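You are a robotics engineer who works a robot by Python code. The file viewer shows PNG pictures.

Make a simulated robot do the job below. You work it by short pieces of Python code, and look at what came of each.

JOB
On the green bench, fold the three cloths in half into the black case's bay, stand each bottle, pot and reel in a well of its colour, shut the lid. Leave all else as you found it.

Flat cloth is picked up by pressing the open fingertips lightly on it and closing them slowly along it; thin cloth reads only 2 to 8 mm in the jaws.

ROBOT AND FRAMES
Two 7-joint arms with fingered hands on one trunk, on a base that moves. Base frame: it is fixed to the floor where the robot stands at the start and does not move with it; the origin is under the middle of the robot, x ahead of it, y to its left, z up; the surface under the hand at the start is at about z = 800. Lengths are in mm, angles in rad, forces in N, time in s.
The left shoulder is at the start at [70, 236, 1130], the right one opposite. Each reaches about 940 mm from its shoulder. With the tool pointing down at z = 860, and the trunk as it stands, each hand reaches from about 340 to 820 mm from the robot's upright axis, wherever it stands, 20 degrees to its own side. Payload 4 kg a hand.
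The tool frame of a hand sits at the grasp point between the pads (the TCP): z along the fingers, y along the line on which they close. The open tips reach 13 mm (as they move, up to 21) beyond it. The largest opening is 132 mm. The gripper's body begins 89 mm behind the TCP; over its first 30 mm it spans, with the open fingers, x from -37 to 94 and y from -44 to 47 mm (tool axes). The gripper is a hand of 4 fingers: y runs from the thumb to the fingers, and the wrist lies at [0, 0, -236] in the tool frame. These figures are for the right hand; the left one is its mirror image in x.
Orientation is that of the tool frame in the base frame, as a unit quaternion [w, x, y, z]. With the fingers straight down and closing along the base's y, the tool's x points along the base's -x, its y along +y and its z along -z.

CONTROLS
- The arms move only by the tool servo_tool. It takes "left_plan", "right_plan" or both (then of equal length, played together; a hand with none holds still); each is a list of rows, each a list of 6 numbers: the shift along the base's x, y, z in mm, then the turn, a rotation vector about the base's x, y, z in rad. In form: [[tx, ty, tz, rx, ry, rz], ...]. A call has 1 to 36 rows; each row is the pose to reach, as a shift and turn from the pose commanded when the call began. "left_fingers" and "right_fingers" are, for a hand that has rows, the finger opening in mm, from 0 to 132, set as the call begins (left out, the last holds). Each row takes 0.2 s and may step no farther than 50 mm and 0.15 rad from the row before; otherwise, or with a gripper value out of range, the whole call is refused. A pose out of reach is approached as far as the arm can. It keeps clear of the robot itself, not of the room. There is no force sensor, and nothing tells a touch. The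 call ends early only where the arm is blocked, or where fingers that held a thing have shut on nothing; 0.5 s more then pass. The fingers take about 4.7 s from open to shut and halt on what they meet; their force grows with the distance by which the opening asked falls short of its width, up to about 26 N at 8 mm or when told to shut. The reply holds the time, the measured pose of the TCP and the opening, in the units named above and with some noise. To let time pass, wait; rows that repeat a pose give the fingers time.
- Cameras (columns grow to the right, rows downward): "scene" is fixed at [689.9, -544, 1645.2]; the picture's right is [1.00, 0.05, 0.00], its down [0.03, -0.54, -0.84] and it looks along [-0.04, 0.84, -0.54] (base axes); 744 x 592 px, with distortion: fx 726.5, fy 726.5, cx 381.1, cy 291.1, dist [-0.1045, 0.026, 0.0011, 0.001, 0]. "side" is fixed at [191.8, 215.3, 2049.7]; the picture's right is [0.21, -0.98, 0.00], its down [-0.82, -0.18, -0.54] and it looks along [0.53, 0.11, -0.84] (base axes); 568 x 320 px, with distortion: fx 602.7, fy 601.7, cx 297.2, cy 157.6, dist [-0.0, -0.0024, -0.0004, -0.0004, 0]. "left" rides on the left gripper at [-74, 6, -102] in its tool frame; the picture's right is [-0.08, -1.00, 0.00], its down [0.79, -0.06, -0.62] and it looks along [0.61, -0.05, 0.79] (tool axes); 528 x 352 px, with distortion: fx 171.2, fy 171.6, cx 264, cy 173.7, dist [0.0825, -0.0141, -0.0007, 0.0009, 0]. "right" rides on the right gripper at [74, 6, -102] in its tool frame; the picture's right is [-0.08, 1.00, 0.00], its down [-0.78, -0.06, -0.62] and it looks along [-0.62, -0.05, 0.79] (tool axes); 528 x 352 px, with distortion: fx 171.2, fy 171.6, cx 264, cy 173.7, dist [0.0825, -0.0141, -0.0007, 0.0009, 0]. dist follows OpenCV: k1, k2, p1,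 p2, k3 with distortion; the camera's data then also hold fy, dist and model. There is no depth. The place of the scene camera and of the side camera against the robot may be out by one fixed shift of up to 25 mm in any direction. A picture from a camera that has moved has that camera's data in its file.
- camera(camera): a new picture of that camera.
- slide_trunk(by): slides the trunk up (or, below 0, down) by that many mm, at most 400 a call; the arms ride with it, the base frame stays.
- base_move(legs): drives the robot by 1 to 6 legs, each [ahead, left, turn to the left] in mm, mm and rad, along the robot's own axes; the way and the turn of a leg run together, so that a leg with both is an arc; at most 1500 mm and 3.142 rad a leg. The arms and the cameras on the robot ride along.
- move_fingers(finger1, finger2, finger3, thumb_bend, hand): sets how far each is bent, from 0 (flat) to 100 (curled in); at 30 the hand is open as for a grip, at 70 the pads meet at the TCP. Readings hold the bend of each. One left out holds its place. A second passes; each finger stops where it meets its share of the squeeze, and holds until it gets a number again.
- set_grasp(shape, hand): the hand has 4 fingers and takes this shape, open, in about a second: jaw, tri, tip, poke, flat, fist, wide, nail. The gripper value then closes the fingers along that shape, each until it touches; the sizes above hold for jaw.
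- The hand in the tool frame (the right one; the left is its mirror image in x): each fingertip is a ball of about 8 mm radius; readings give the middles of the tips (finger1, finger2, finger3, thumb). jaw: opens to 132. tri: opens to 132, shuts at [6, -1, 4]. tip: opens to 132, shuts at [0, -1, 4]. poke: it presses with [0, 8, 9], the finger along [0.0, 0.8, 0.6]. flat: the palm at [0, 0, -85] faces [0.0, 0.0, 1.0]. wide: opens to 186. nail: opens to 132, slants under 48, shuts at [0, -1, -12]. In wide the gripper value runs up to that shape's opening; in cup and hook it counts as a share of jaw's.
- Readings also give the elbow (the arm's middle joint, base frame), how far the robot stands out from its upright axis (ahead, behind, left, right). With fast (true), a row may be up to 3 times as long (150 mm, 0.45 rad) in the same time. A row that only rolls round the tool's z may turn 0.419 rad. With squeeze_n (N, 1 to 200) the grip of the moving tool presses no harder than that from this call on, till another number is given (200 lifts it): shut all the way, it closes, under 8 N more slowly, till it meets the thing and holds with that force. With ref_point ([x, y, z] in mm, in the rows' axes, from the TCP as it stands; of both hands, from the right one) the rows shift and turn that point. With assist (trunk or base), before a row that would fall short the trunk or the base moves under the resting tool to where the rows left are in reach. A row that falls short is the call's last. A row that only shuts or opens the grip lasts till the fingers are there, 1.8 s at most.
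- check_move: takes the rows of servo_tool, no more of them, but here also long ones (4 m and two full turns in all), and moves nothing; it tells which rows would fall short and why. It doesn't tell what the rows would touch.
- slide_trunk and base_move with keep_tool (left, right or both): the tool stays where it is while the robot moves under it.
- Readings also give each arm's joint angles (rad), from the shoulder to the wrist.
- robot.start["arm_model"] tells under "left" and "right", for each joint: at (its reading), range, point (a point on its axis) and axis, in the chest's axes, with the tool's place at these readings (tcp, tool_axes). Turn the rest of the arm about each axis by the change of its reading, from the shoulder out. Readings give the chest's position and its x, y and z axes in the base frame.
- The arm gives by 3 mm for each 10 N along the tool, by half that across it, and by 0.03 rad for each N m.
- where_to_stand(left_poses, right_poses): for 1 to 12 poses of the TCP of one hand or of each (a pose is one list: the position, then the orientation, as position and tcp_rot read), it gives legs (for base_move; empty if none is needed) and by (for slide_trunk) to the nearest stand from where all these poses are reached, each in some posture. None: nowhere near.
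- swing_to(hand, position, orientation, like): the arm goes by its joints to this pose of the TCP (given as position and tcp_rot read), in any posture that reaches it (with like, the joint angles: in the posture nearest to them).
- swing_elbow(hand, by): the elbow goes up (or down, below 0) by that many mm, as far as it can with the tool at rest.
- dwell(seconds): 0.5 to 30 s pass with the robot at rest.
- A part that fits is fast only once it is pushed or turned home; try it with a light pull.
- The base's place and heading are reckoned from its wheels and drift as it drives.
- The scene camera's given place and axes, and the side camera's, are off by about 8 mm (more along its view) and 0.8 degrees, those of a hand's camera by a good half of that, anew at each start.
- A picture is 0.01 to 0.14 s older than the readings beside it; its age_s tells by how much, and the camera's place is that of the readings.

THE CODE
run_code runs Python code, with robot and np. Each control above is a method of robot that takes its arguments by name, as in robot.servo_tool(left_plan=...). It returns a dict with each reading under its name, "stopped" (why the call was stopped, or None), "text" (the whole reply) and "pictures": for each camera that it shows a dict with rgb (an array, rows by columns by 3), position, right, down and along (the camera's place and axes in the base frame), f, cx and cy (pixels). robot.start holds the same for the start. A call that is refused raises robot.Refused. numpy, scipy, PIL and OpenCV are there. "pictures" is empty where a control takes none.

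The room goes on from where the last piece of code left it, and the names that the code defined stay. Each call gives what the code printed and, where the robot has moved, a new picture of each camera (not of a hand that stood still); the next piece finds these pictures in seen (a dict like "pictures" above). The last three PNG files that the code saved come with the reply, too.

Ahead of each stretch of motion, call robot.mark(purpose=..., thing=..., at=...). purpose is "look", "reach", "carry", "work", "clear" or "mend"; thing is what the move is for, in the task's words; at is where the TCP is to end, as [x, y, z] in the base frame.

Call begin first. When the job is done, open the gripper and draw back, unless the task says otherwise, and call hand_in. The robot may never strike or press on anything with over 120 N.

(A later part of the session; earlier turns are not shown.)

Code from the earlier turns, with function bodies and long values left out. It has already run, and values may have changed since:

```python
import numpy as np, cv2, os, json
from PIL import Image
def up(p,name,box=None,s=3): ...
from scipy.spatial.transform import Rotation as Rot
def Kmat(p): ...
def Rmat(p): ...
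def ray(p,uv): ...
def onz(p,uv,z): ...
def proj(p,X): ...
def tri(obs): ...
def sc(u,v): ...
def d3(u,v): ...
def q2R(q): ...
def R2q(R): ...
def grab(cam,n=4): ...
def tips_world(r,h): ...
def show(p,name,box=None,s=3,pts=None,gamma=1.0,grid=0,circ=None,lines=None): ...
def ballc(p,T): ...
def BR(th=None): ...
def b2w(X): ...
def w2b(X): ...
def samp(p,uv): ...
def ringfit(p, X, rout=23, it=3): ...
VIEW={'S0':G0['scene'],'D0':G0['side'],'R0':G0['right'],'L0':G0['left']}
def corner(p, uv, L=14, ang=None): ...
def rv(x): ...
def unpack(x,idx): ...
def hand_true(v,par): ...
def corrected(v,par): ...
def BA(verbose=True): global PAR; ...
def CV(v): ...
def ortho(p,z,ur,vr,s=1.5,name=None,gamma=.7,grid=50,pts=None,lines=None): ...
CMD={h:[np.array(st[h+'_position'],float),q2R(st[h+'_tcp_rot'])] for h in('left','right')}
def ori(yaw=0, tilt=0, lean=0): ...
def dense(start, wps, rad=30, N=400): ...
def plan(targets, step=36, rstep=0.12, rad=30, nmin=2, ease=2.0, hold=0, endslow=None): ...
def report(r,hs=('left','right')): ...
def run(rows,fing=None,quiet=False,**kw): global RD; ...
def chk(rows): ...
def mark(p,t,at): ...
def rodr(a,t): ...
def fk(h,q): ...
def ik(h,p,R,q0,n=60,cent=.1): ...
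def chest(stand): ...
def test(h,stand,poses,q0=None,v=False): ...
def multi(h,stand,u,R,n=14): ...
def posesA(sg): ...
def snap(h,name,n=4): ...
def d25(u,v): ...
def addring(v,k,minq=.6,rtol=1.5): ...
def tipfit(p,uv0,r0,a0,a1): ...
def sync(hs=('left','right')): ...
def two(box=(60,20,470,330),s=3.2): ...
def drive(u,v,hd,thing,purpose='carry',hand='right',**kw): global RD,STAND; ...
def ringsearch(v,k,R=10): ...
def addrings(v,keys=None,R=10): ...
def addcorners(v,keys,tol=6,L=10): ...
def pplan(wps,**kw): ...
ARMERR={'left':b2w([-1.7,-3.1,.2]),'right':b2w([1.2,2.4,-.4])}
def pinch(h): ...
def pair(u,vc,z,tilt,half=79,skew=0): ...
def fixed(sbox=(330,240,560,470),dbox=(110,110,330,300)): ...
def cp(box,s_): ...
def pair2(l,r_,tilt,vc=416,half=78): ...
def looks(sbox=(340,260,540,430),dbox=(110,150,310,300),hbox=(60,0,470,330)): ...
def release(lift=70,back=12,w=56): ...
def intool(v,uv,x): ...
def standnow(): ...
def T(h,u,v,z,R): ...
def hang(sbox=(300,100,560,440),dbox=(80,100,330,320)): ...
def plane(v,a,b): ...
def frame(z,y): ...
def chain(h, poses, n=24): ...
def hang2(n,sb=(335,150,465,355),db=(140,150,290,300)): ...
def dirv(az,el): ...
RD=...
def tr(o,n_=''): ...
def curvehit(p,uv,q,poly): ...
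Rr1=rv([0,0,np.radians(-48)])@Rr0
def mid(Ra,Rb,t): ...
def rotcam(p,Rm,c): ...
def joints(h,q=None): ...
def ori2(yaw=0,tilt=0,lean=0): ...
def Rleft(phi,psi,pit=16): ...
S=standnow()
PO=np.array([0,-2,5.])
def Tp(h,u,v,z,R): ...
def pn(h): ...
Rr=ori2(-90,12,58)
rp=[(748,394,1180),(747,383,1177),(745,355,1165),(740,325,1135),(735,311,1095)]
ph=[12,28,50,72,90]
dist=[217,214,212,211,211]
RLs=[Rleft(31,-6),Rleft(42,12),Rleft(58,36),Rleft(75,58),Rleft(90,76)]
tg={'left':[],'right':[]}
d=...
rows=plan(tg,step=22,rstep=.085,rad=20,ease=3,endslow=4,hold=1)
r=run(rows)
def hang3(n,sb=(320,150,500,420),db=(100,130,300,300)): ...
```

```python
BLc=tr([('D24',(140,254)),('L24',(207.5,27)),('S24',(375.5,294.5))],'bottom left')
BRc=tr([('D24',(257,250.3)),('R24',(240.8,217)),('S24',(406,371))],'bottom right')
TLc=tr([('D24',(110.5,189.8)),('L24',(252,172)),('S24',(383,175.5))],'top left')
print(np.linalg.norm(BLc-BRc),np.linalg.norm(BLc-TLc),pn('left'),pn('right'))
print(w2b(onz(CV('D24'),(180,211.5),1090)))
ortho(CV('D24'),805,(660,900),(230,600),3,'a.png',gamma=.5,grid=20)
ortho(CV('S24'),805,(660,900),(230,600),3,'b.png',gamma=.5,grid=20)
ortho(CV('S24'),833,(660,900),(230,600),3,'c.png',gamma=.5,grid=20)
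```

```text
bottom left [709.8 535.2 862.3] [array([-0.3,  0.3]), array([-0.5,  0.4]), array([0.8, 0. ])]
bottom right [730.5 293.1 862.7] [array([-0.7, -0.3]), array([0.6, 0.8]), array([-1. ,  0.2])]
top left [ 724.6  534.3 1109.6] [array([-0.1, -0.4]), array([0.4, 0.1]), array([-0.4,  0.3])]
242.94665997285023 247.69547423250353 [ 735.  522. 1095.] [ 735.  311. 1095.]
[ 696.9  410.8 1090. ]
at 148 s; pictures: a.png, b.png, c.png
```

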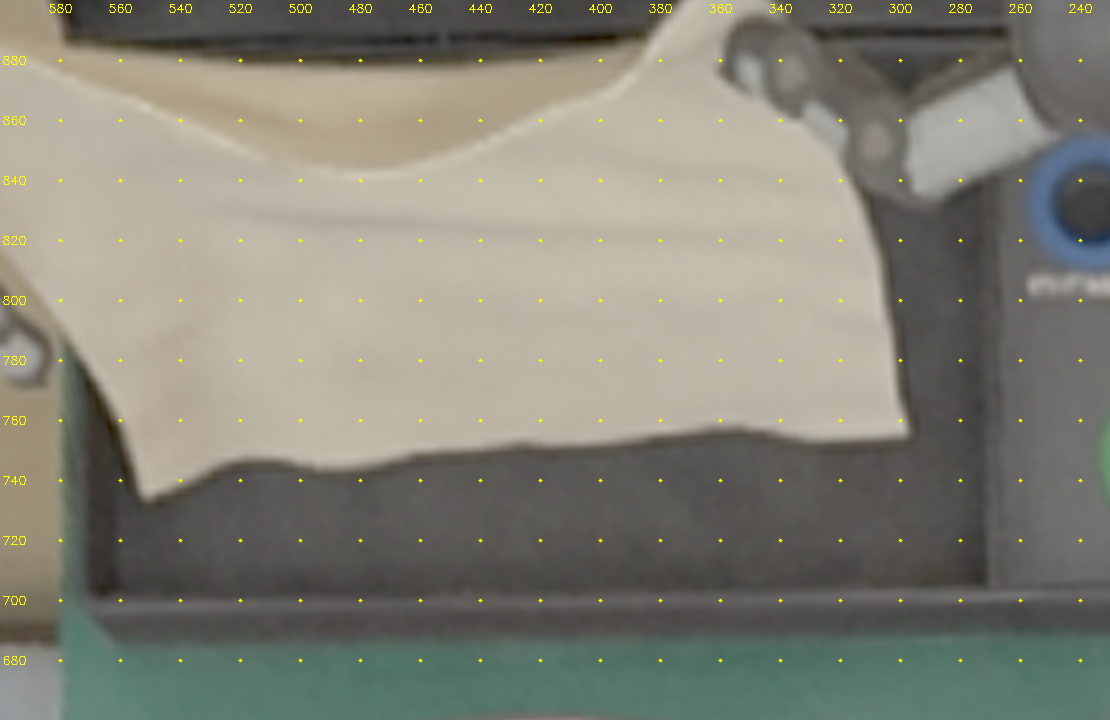

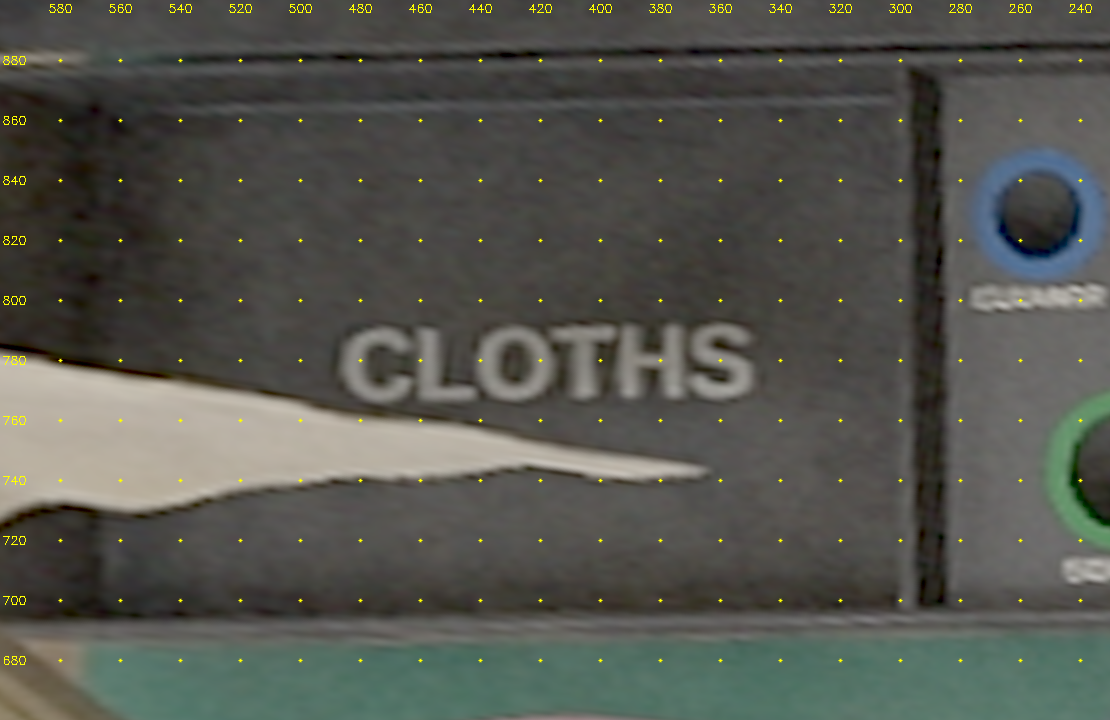

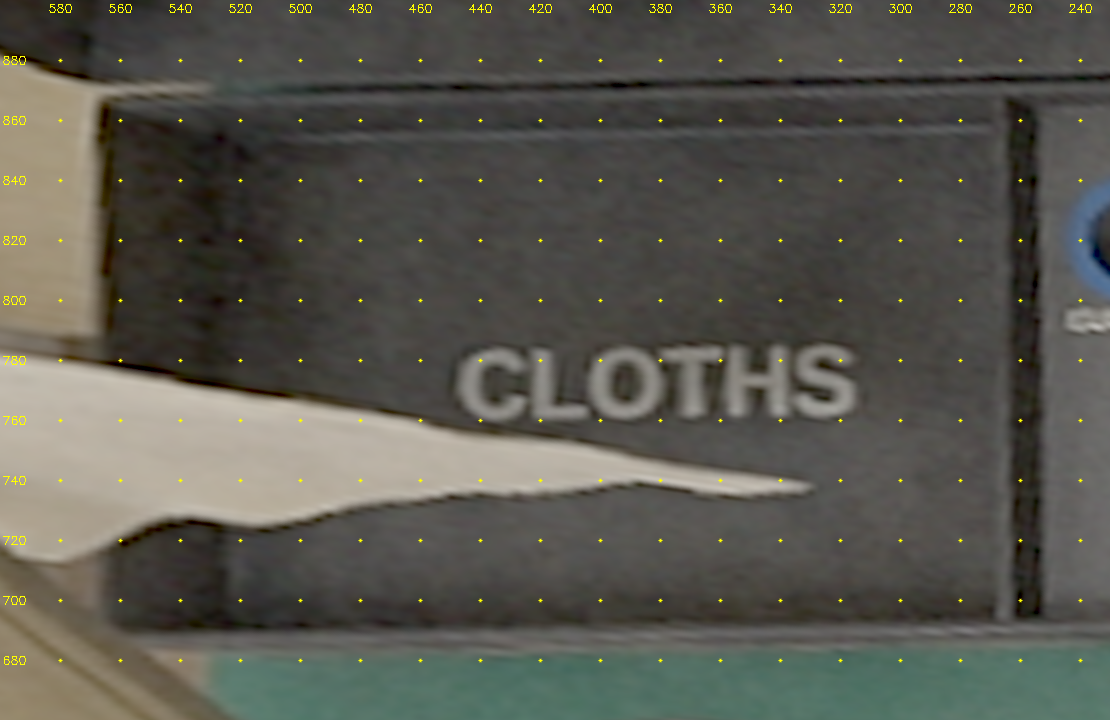

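```python
def two(u,z,tl,tr_,lean=58,vl=526.5,vr=308.5,sk=0,pit=16,dz=0):
    return {'left':Tp('left',u+sk,vl,z+dz,ori2(90,tl,-pit)),'right':Tp('right',u-sk,vr,z-dz,ori2(-90,tr_,lean))}
wps=[two(733,1045,8,6),two(750,1027,5,4),two(786,991,4,4),two(818,958,6,6),two(826,930,10,10)]
for w in (wps[1],wps[-1]):
    for h in('left','right'): test(h,standnow(),[(w2b(w[h][0]),w[h][1])],v=True)
rows=pplan(wps,step=17,rad=12,ease=2,endslow=3)
chk(rows)
```

```text
left [ 749.3  531.  1031.4] q [1.85, 0.61, -1.93, 1.19, -1.25, 0.5, -1.04] err 0 margin 0.21 j5 elbow [ 437.1  672.1 1347.1]
right [ 750.6  301.9 1030.2] q [1.24, 0.63, -1.23, 1.46, -0.87, 0.33, 2.46] err 0 margin 0.54 j7 elbow [ 516.8 -148.8 1183.7]
left [824.9 531.  934.2] q [1.58, 0.39, -1.83, 0.7, -1.17, 0.43, -1.3] err 0 margin 0.30 j5 elbow [ 484.7  605.9 1268.6]
right [826.3 301.9 933.4] q [1.21, 0.43, -1.37, 0.97, -0.75, 0.49, 2.15] err 0 margin 0.71 j5 elbow [ 534.6  -82.3 1162.3]
15 every row is in reach
left fingertips at the last pose, as now bent (base frame): [[652.0, 666.0, 912.0], [722.0, 654.0, 925.0], [657.0, 622.0, 923.0], [739.0, 658.0, 931.0]]
right fingertips at the last pose, as now bent (base frame): [[845.0, 457.0, 968.0], [773.0, 437.0, 932.0], [856.0, 433.0, 930.0], [756.0, 434.0, 929.0]]
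at 148 s; pictures: scene, side
```

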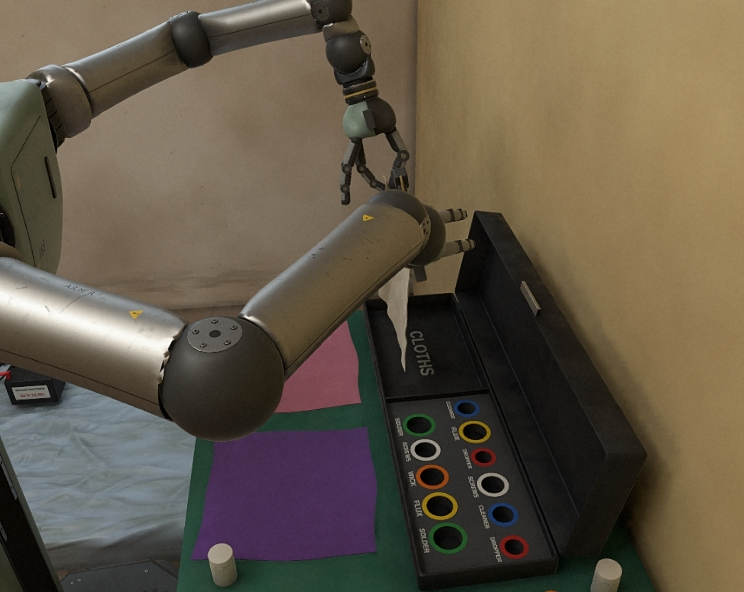

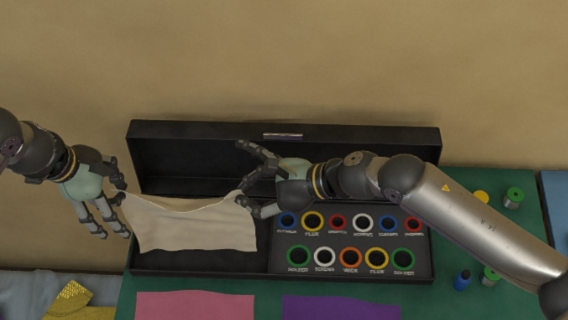

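```python
wps=[two(733,1045,8,6),two(750,1027,5,4),two(785,989,4,4),two(808,955,6,5),two(818,925,10,8)]
rows=pplan(wps,step=16,rad=12,ease=2,endslow=3)
mark('mend','tan cloth',wps[-1]['right'][0]); r=run(rows)
hang3(25,sb=(330,220,510,420),db=(110,140,300,300))
```

```text
t 152.6 rows 15
left uvz [817.4 531.5 929.5] err [0.5 0.5 0.3] rot [-5.1 -1.9 -1.5] w 0.0 bend [27.0, 69.0, 27.0, 70.0]
right uvz [819.3 302.2 928.6] err [0.9 0.3 0.3] rot [-2.9  1.3  2.5] w 0.0 bend [19.0, 71.0, 18.0, 70.0]
at 153 s; pictures: scene, right, left, side, a.png, b.png, c.png
```

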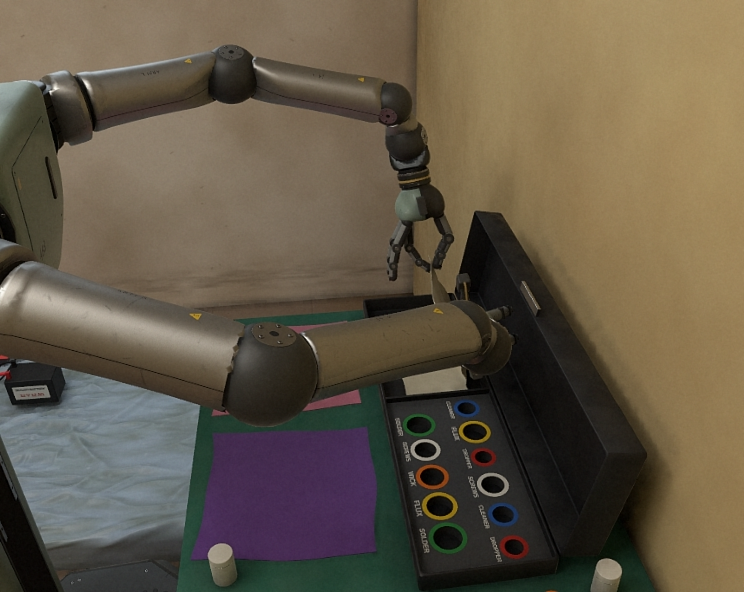

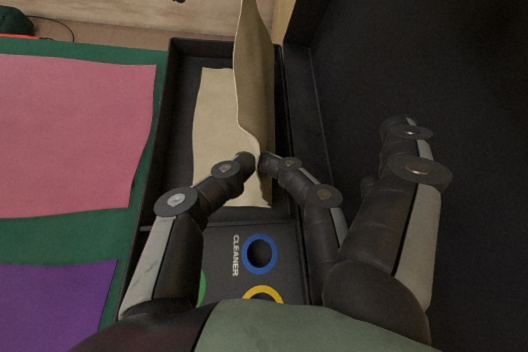

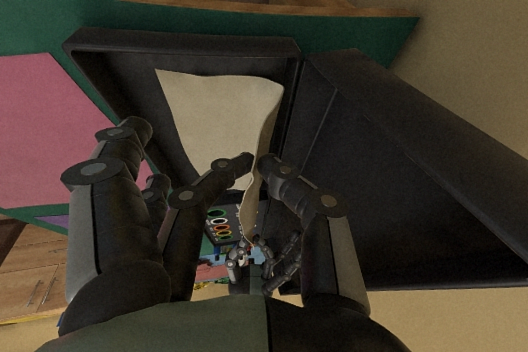

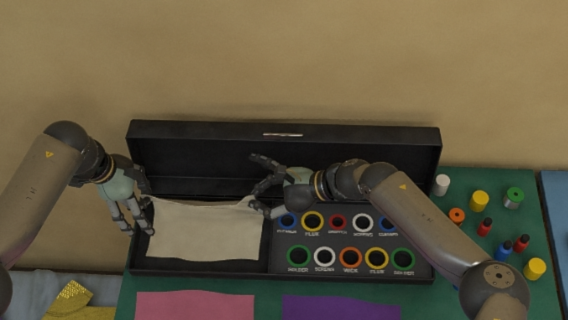

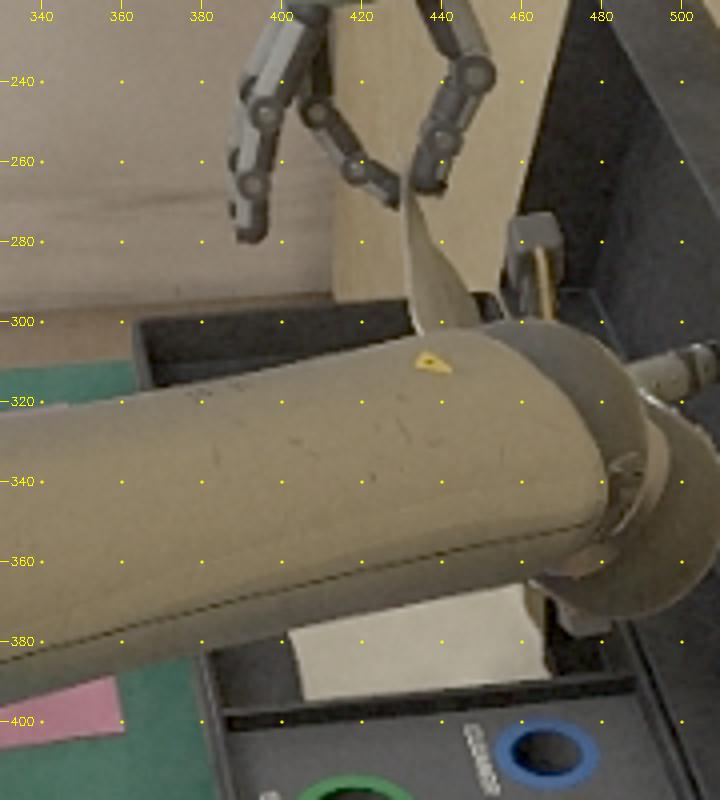

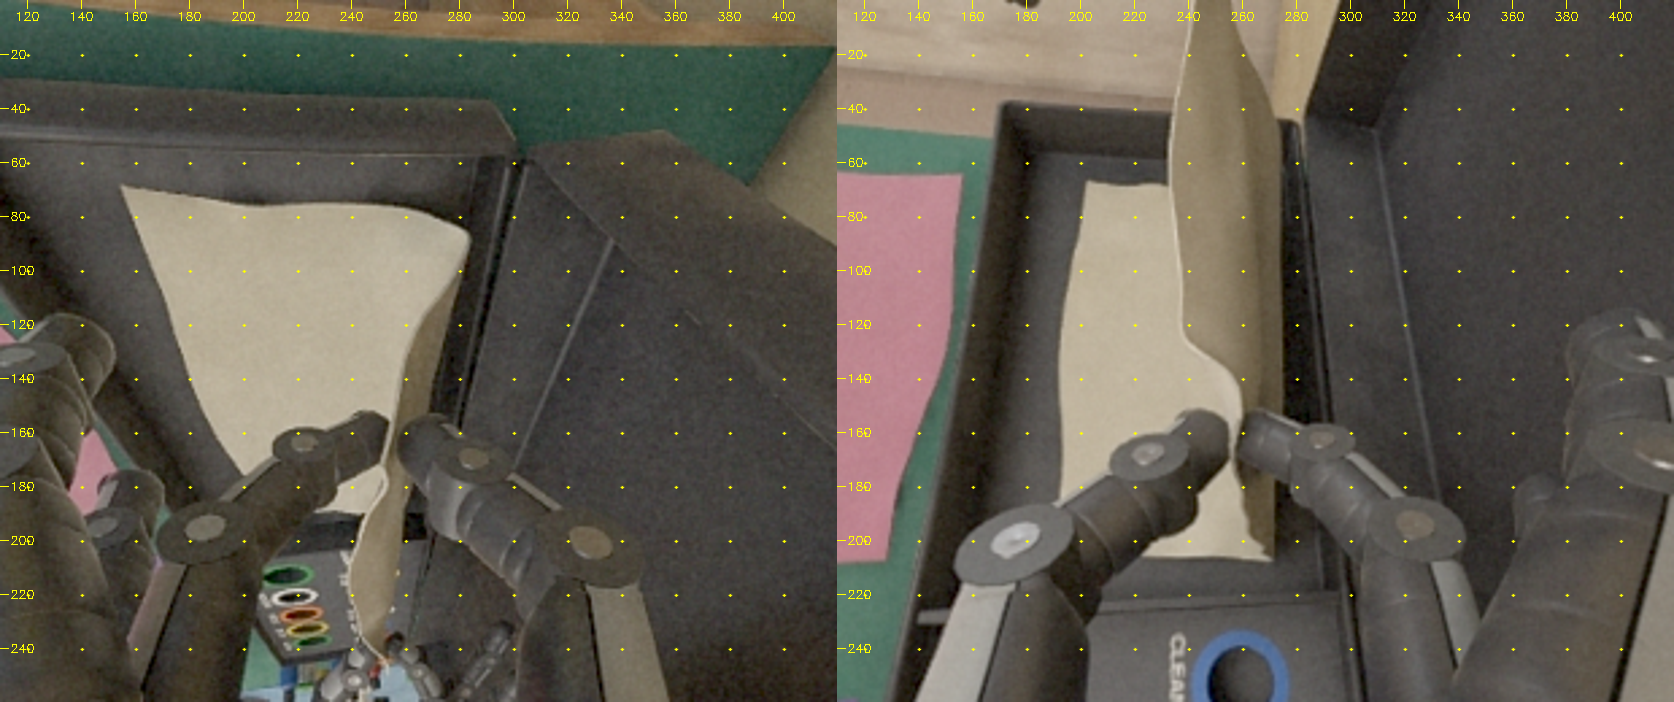

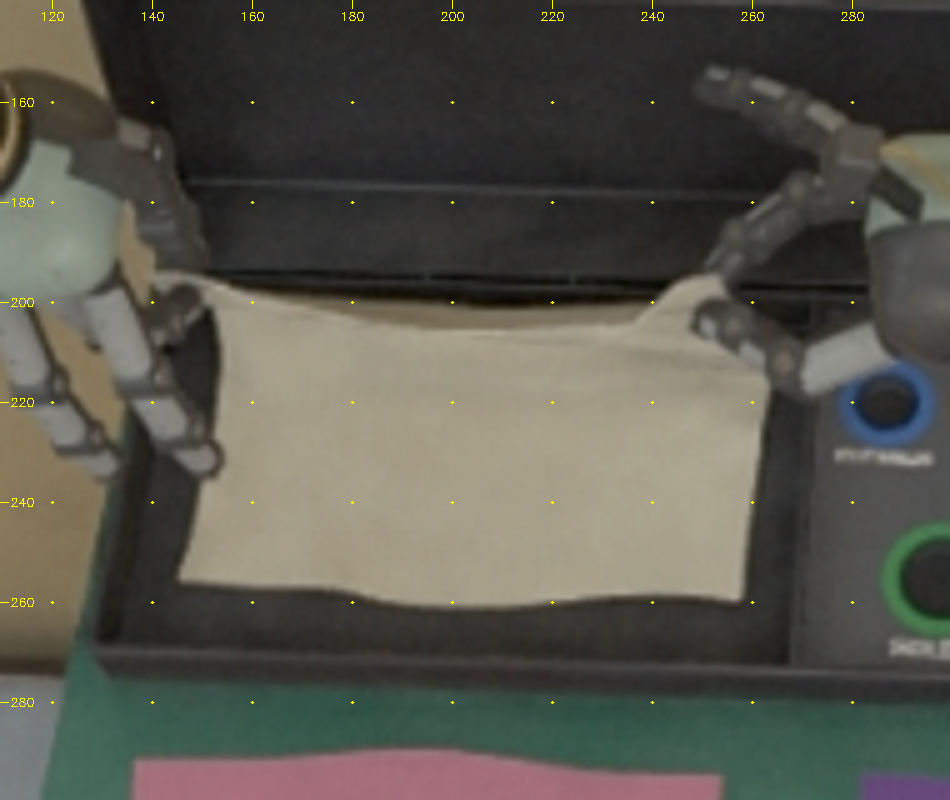

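```python
a=tr([('D25',(145.3,255.8)),('L25',(154.5,68)),('R25',(202,66.5))],'near left')
print(w2b(onz(CV('D25'),(258,259.8),807)),w2b(onz(CV('D25'),(205,261),807)),w2b(onz(CV('D25'),(145.3,255.8),807)))
print(w2b(onz(CV('L25'),(283.5,87),820)),w2b(onz(CV('R25'),(271,207.5),820)))
for h,v,uv in(('left','L25',(252,172)),('right','R25',(256,168))): print(h,[intool(v,uv,x) for x in((-15,-10,-5) if h=='left' else (5,10,15))])
show(VIEW['R25'],'a.png',(215,110,300,220),9,gamma=.6,grid=10)
```

```text
near left [730.1 540.4 810.3] [array([-0.9, -0.5]), array([0.5, 1. ]), array([-0.4,  1.2])]
[732.2 292.8 807. ] [724.1 407.4 807. ] [730.3 539.  807. ]
[858.7 529.6 820. ] [841.3 290.  820. ]
left [array([-15. ,   2.6, -24. ]), array([-10. ,   2.8, -17.5]), array([ -5. ,   2.9, -11. ])]
right [array([ 5. , -1.4, -7.9]), array([ 10. ,  -0.5, -14.8]), array([ 15. ,   0.3, -21.7])]
at 153 s; pictures: a.png
```

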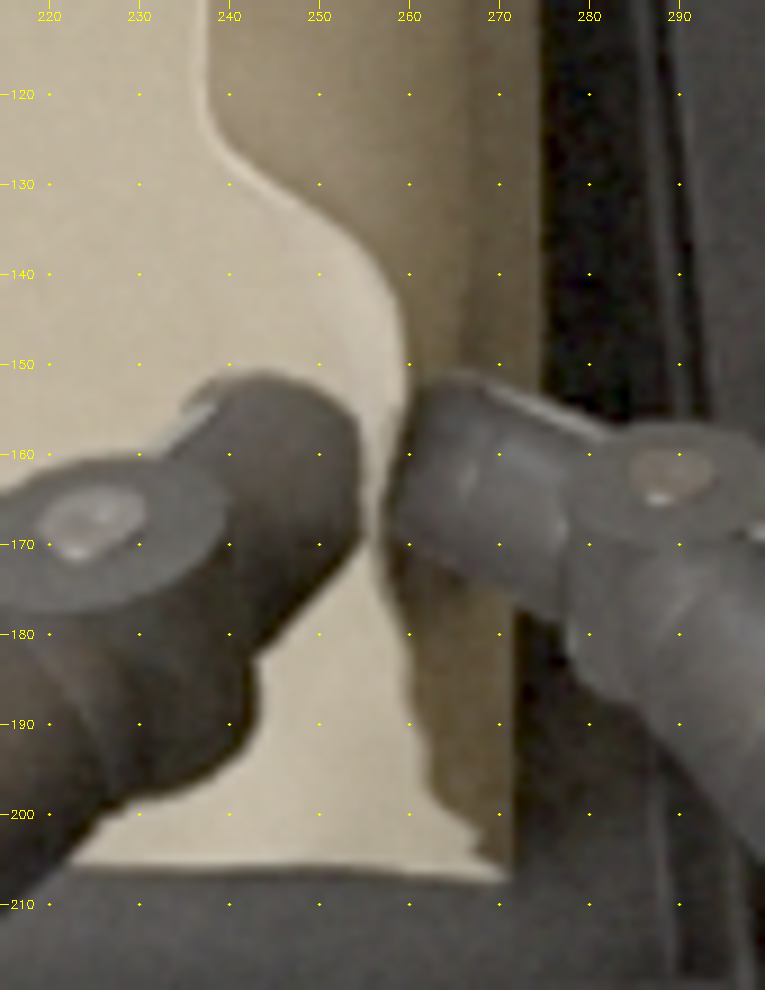

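```python
kw=dict(vl=527,vr=308.5)
wps=[two(795,903,8,16,pit=14,**kw),two(775,877,6,24,pit=12,**kw),two(765,859,5,28,pit=11,**kw)]
rows=pplan(wps,step=12,rad=12,ease=2,endslow=3)
rr=chk(rows)
t=np.array(RD['left_fingertips']); print([w2b(wps[-1]['left'][0]+ARMERR['left']+wps[-1]['left'][1]@q) for q in t])
mark('mend','tan cloth',wps[-1]['right'][0]); r=run(rows)
hang3(26,sb=(330,240,510,420),db=(110,160,300,300))
```

```text
10 every row is in reach
left fingertips at the last pose, as now bent (base frame): [[590.0, 657.0, 849.0], [661.0, 645.0, 855.0], [596.0, 612.0, 857.0], [679.0, 648.0, 860.0]]
right fingertips at the last pose, as now bent (base frame): [[770.0, 444.0, 921.0], [712.0, 427.0, 863.0], [792.0, 422.0, 887.0], [697.0, 424.0, 855.0]]
[array([686.3, 549.5, 848.8]), array([755.4, 527.1, 854.9]), array([685.8, 504.8, 856.9]), array([773.8, 527. , 860.3])]
t 155.0 rows 10
left uvz [763.6 531.2 863.5] err [-0.7  0.1 -0. ] rot [-7.9 -9.2 -0.9] w 0.0 bend [27.0, 69.0, 27.0, 70.0]
right uvz [764.6 301.9 862.7] err [0.3 0.  0. ] rot [-4.2  1.   1.6] w 0.0 bend [19.0, 71.0, 18.0, 70.0]
at 156 s; pictures: scene, right, left, side, a.png, b.png, c.png
```

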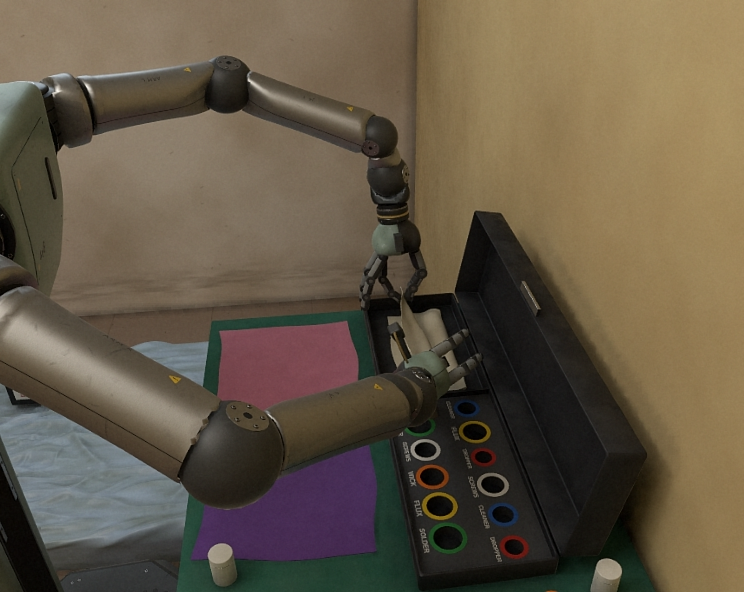

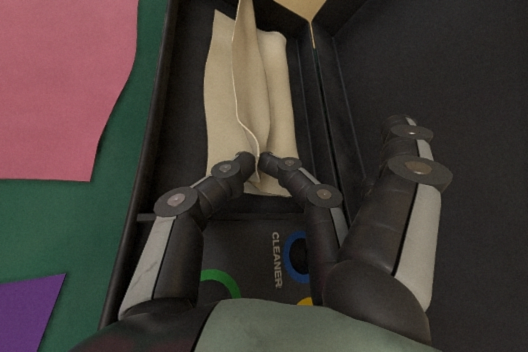

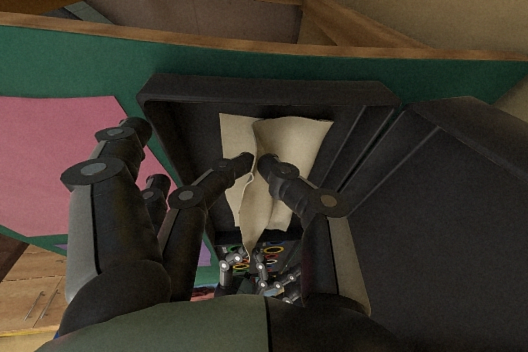

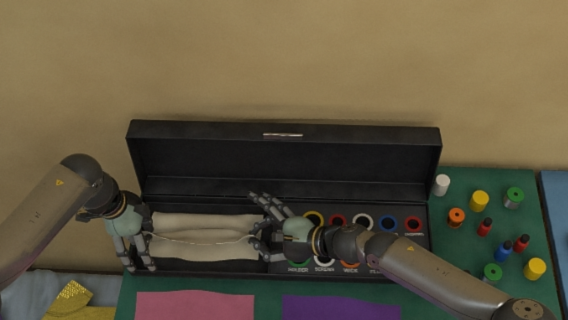

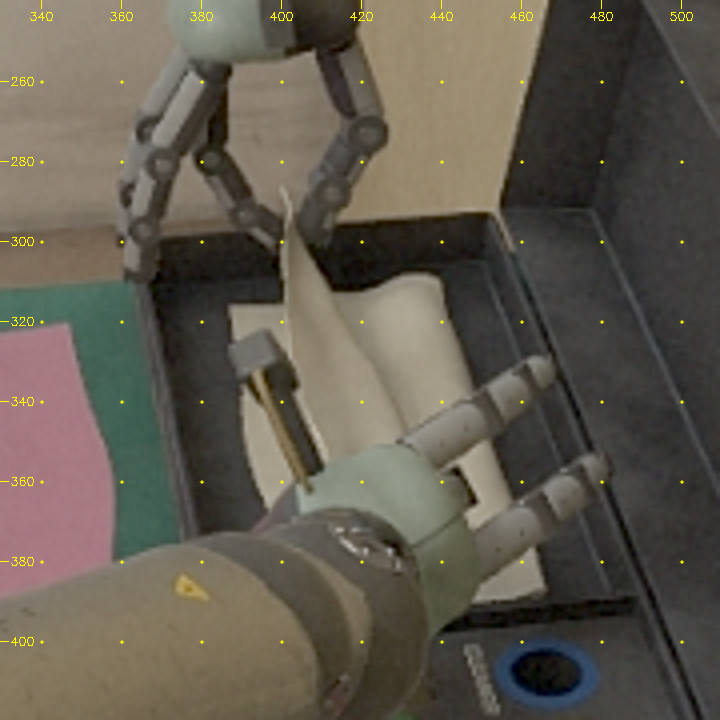

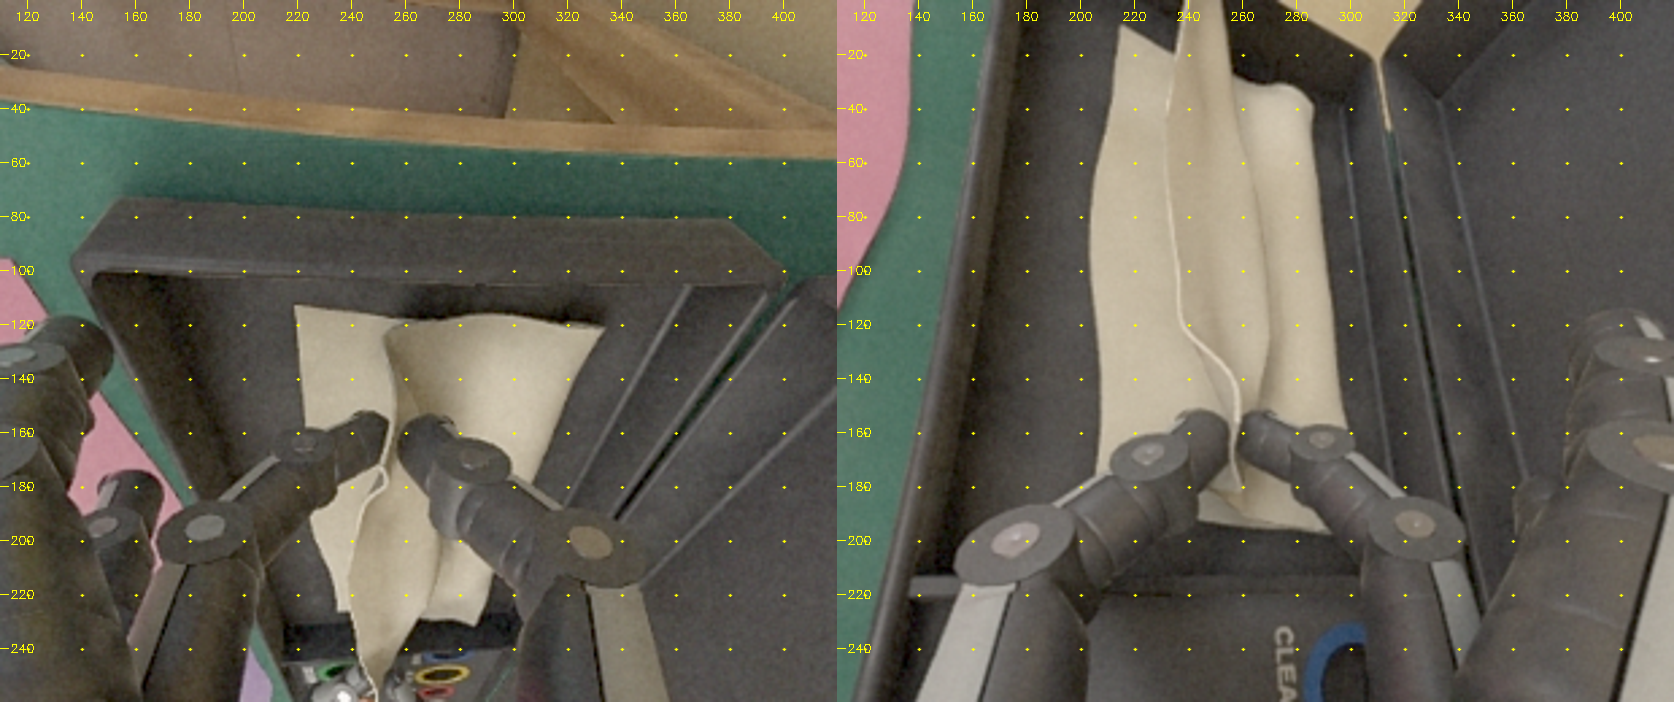

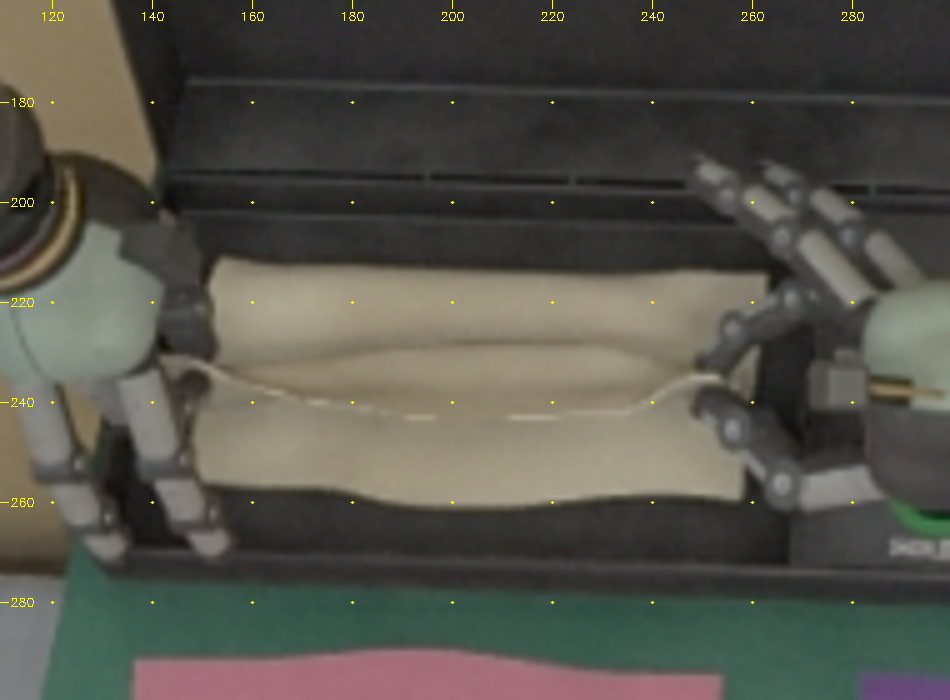

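```python
show(VIEW['L26'],'a.png',(205,95,345,190),9,gamma=.7,grid=10)
show(VIEW['S26'],'b.png',(375,275,475,400),9,gamma=.7,grid=10)
show(VIEW['R26'],'c.png',(195,0,315,210),5.5,gamma=.7,grid=10)
tr([('D26',(153.5,211.2)),('L26',(333.5,121)),('R26',(286,38)),('S26',(440,311))],'fold left')
tr([('D26',(263,214)),('L26',(286,231.5)),('S26',(465.5,388))],'fold right')
tr([('L26',(219,112.5)),('R26',(214.5,9)),('S26',(387,316))],'near left')
print(w2b(onz(CV('D26'),(258,259.5),808)),w2b(onz(CV('D26'),(210,213.5),812)))
```

```text
fold left [835.  537.9 815.8] [array([-0.1,  0.1]), array([2.1, 1.2]), array([-1.3,  4.4]), array([-1. , -2.1])]
fold right [834.6 288.3 820.3] [array([0.4, 1.1]), array([0.8, 0. ]), array([ 0.2, -0.7])]
near left [730.4 540.5 809.4] [array([0.8, 0.4]), array([-0.4,  2.3]), array([-0.3, -1.2])]
[732.4 292.8 808. ] [837.3 410.  812. ]
at 156 s; pictures: a.png, b.png, c.png
```

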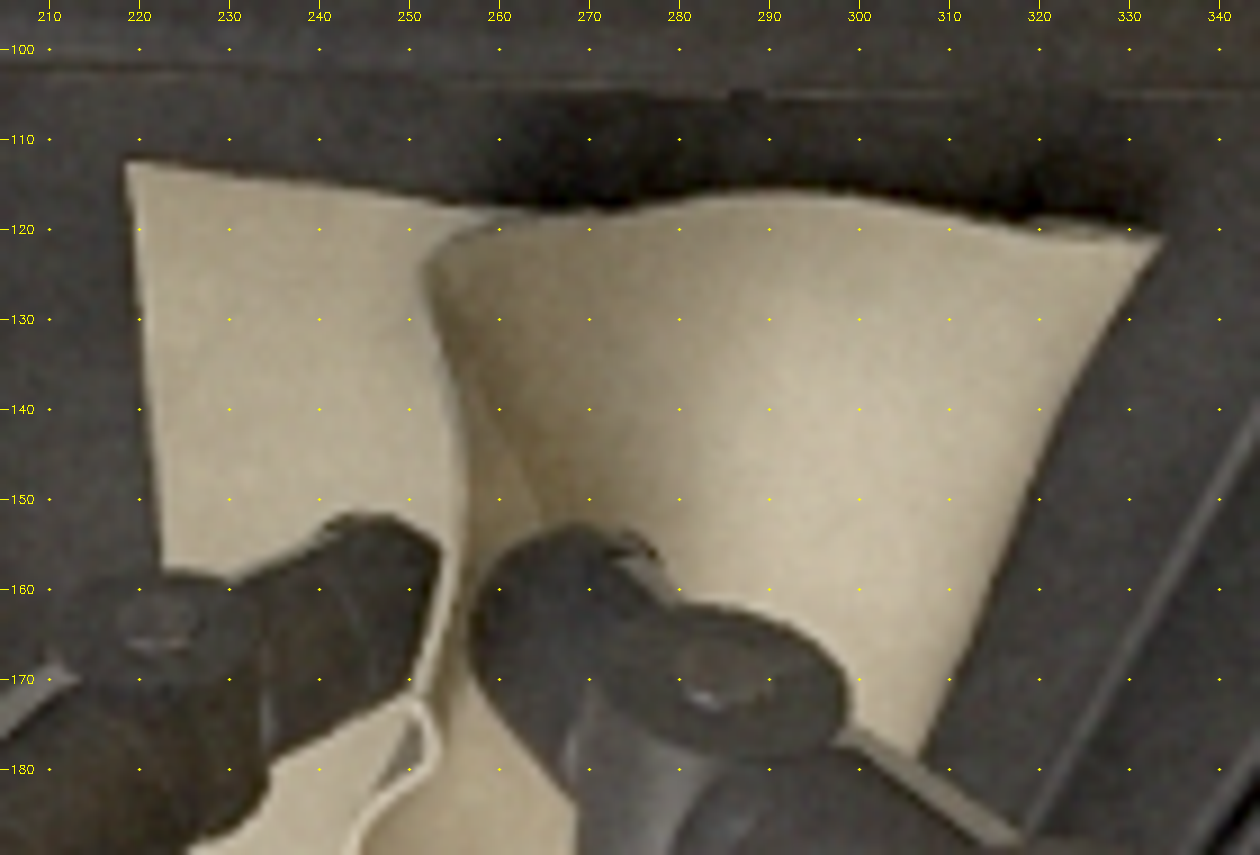

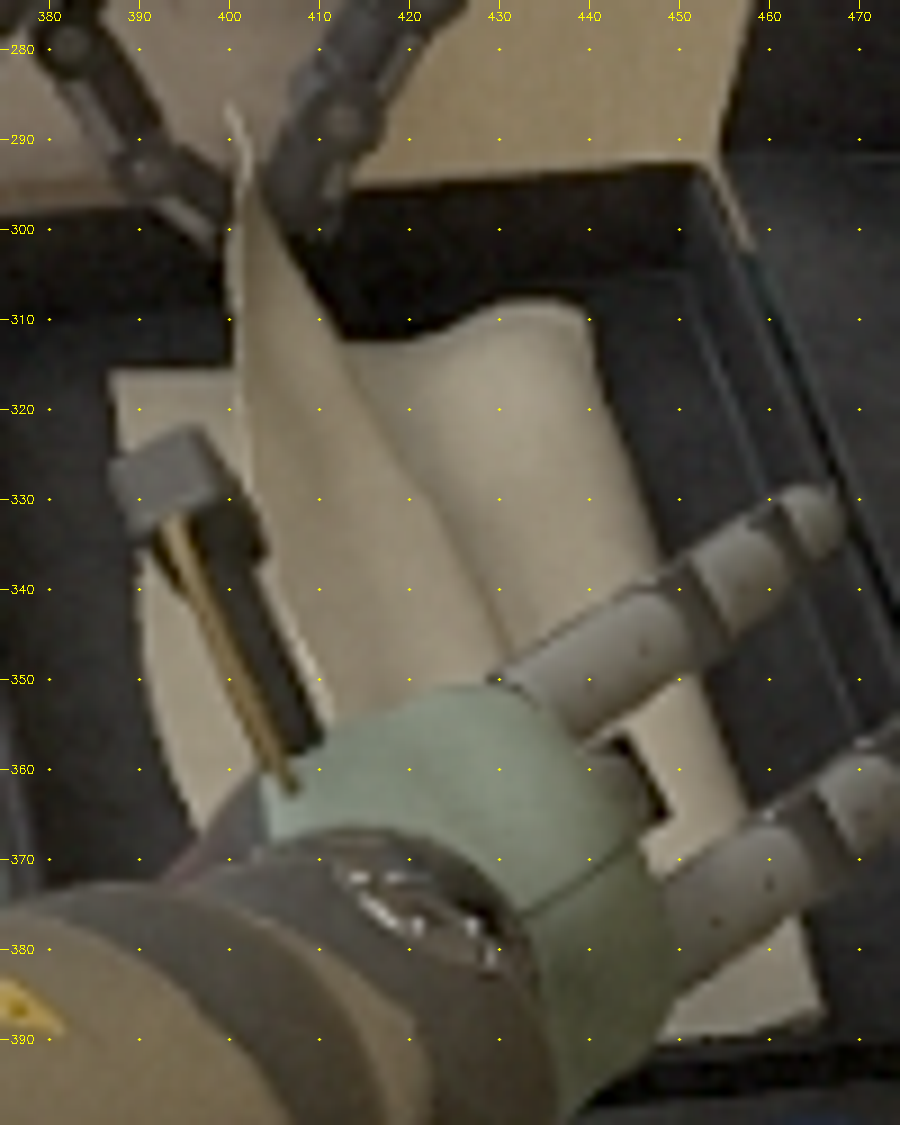

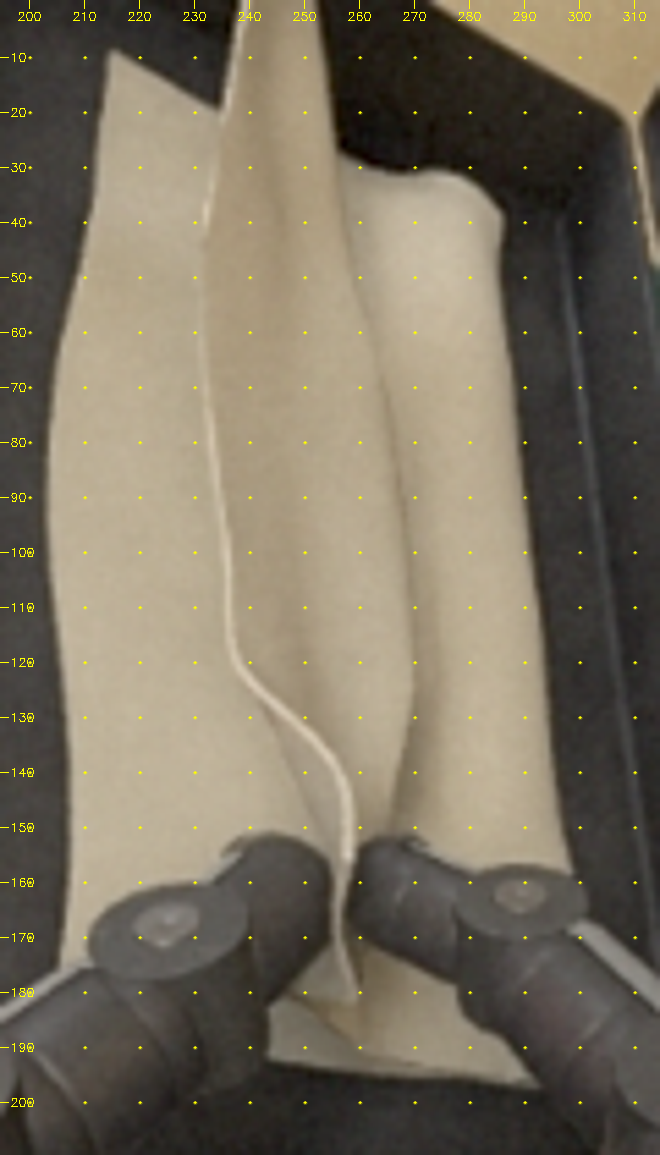

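```python
from scipy.optimize import minimize
def strip(pu,pz,tilt,c=15.,Lp=233.,u0=731.,z0=809.,N=30,th0=None,gap=3.,clampw=.5):
    ds=Lp/N
    if th0 is None:
        s=(np.arange(N)+.5)*ds; th0=np.interp(s,[0,95,135,165,Lp],[0,0,2.6,2.6,1.7])
    def xy(th): return u0+np.r_[0,np.cumsum(np.cos(th))]*ds, z0+np.r_[0,np.cumsum(np.sin(th))]*ds
    te=np.pi/2+np.radians(tilt)
    def E(th):
        x,z=xy(th); return (.5*c**3*(np.sum(np.diff(th)**2)+clampw*(th[-1]-te)**2)/ds+ds*np.sum(z-z0))/1000
    lo=np.where(np.arange(N+1)>N*.6,gap,0.)
    cons=[{'type':'eq','fun':lambda th:[xy(th)[0][-1]-pu,xy(th)[1][-1]-pz]},{'type':'ineq','fun':lambda th:xy(th)[1][1:]-z0-lo[1:]}]
    r=minimize(E,th0,constraints=cons,method='SLSQP',options=dict(maxiter=400,ftol=1e-9)); x,z=xy(r.x); return x,z,r.x
import matplotlib; matplotlib.use('Agg')
```

```text
Traceback (most recent call last):
  File "code86", line 13, in <module>
    import matplotlib; matplotlib.use('Agg')
    ^^^^^^^^^^^^^^^^^
ModuleNotFoundError: No module named 'matplotlib'
at 156 s; pictures: none, as the robot has not moved
```

```python
def drawstrips(L,name):
    im=np.full((700,1000,3),255,np.uint8); f=lambda x,z:(int((x-700)*5),int(690-(z-800)*5))
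    for x in range(700,900,10): cv2.line(im,f(x,800),f(x,940),(230,230,230),1); cv2.putText(im,str(x),(f(x,800)[0],695),0,.35,(0,0,0),1)
    for k,(x,z) in enumerate(L): cv2.polylines(im,[np.array([f(a,b) for a,b in zip(x,z)])],False,[(255,0,0),(0,150,0),(0,0,255),(200,0,200),(0,160,160),(120,80,0),(0,0,0)][k%7],2,cv2.LINE_AA)
    Image.fromarray(im).save(name)
for c_ in(12,15,18,22):
    L=[];th=None
    for pu,pz,tl in((818,925,10),(795,903,12),(775,877,15),(765,859,15)):
        x,z,th=strip(pu,pz,tl,c_,th0=th); L.append((x,z)); i=x.argmax(); print(c_,pu,pz,'fold %.0f'%x.max(),'min upper z %.0f'%z[i+3:].min(),'loop top %.0f'%z[i:i+5].max())
    if c_==15: drawstrips(L,'a.png')
```

```text
12 818 925 fold 847 min upper z 842 loop top 849
12 795 903 fold 845 min upper z 821 loop top 823
12 775 877 fold 839 min upper z 812 loop top 819
12 765 859 fold 844 min upper z 812 loop top 820
15 818 925 fold 848 min upper z 843 loop top 850
15 795 903 fold 851 min upper z 831 loop top 835
15 775 877 fold 839 min upper z 812 loop top 822
15 765 859 fold 845 min upper z 812 loop top 822
18 818 925 fold 849 min upper z 844 loop top 851
18 795 903 fold 852 min upper z 835 loop top 839
18 775 877 fold 846 min upper z 821 loop top 825
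18 765 859 fold 843 min upper z 812 loop top 825
22 818 925 fold 851 min upper z 852 loop top 859
22 795 903 fold 854 min upper z 842 loop top 847
22 775 877 fold 852 min upper z 833 loop top 834
22 765 859 fold 846 min upper z 818 loop top 828
at 156 s; pictures: a.png
```

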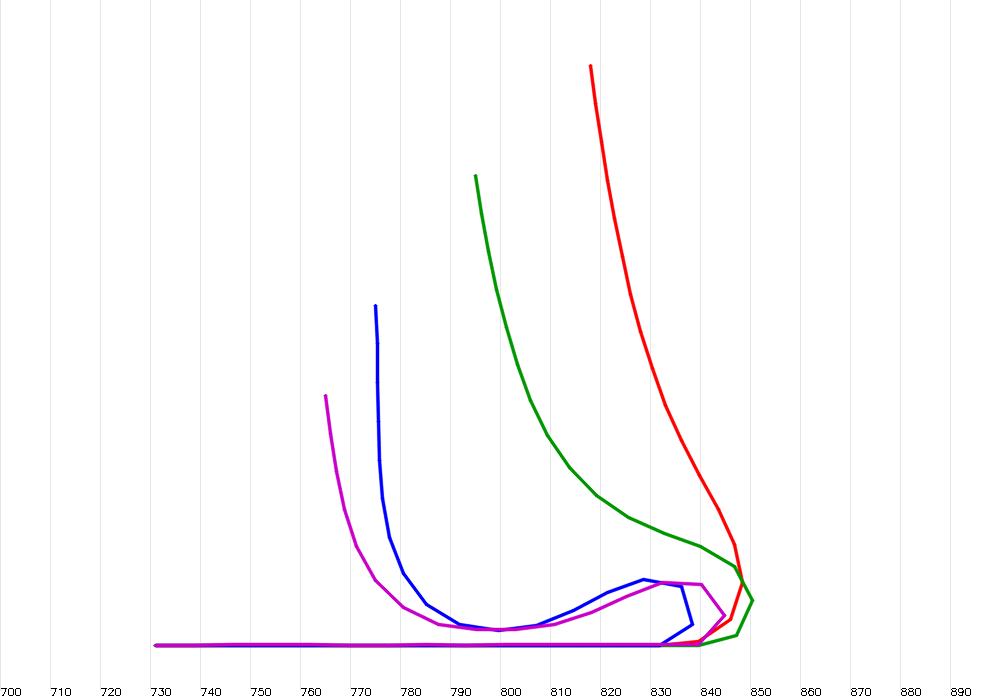

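```python
kw=dict(vl=527.5,vr=308)
wps=[two(786,895,7,22,pit=12,**kw),two(814,908,8,18,pit=12,**kw),two(808,882,8,22,pit=12,**kw),two(789,863,6,26,pit=11,**kw),two(776,856,5,30,pit=11,**kw)]
rows=pplan(wps,step=11,rad=12,ease=2,endslow=3)
mark('mend','tan cloth',wps[-1]['right'][0]); r=run(rows)
hang3(27,sb=(330,240,510,420),db=(110,160,300,300))
show(VIEW['S27'],'a.png',(375,275,475,400),8,gamma=.7,grid=10)
```

```text
t 159.0 rows 15
left uvz [774.6 530.6 860.9] err [-0.7 -1.   0.4] rot [-3.2 -5.4 -2.6] w 0.0 bend [27.0, 69.0, 27.0, 70.0]
right uvz [774.9 301.1 860.1] err [-0.3 -0.2  0.4] rot [-6.7 -1.9  0.8] w 0.0 bend [19.0, 71.0, 18.0, 70.0]
at 159 s; pictures: scene, right, left, side, b.png, c.png, a.png
```

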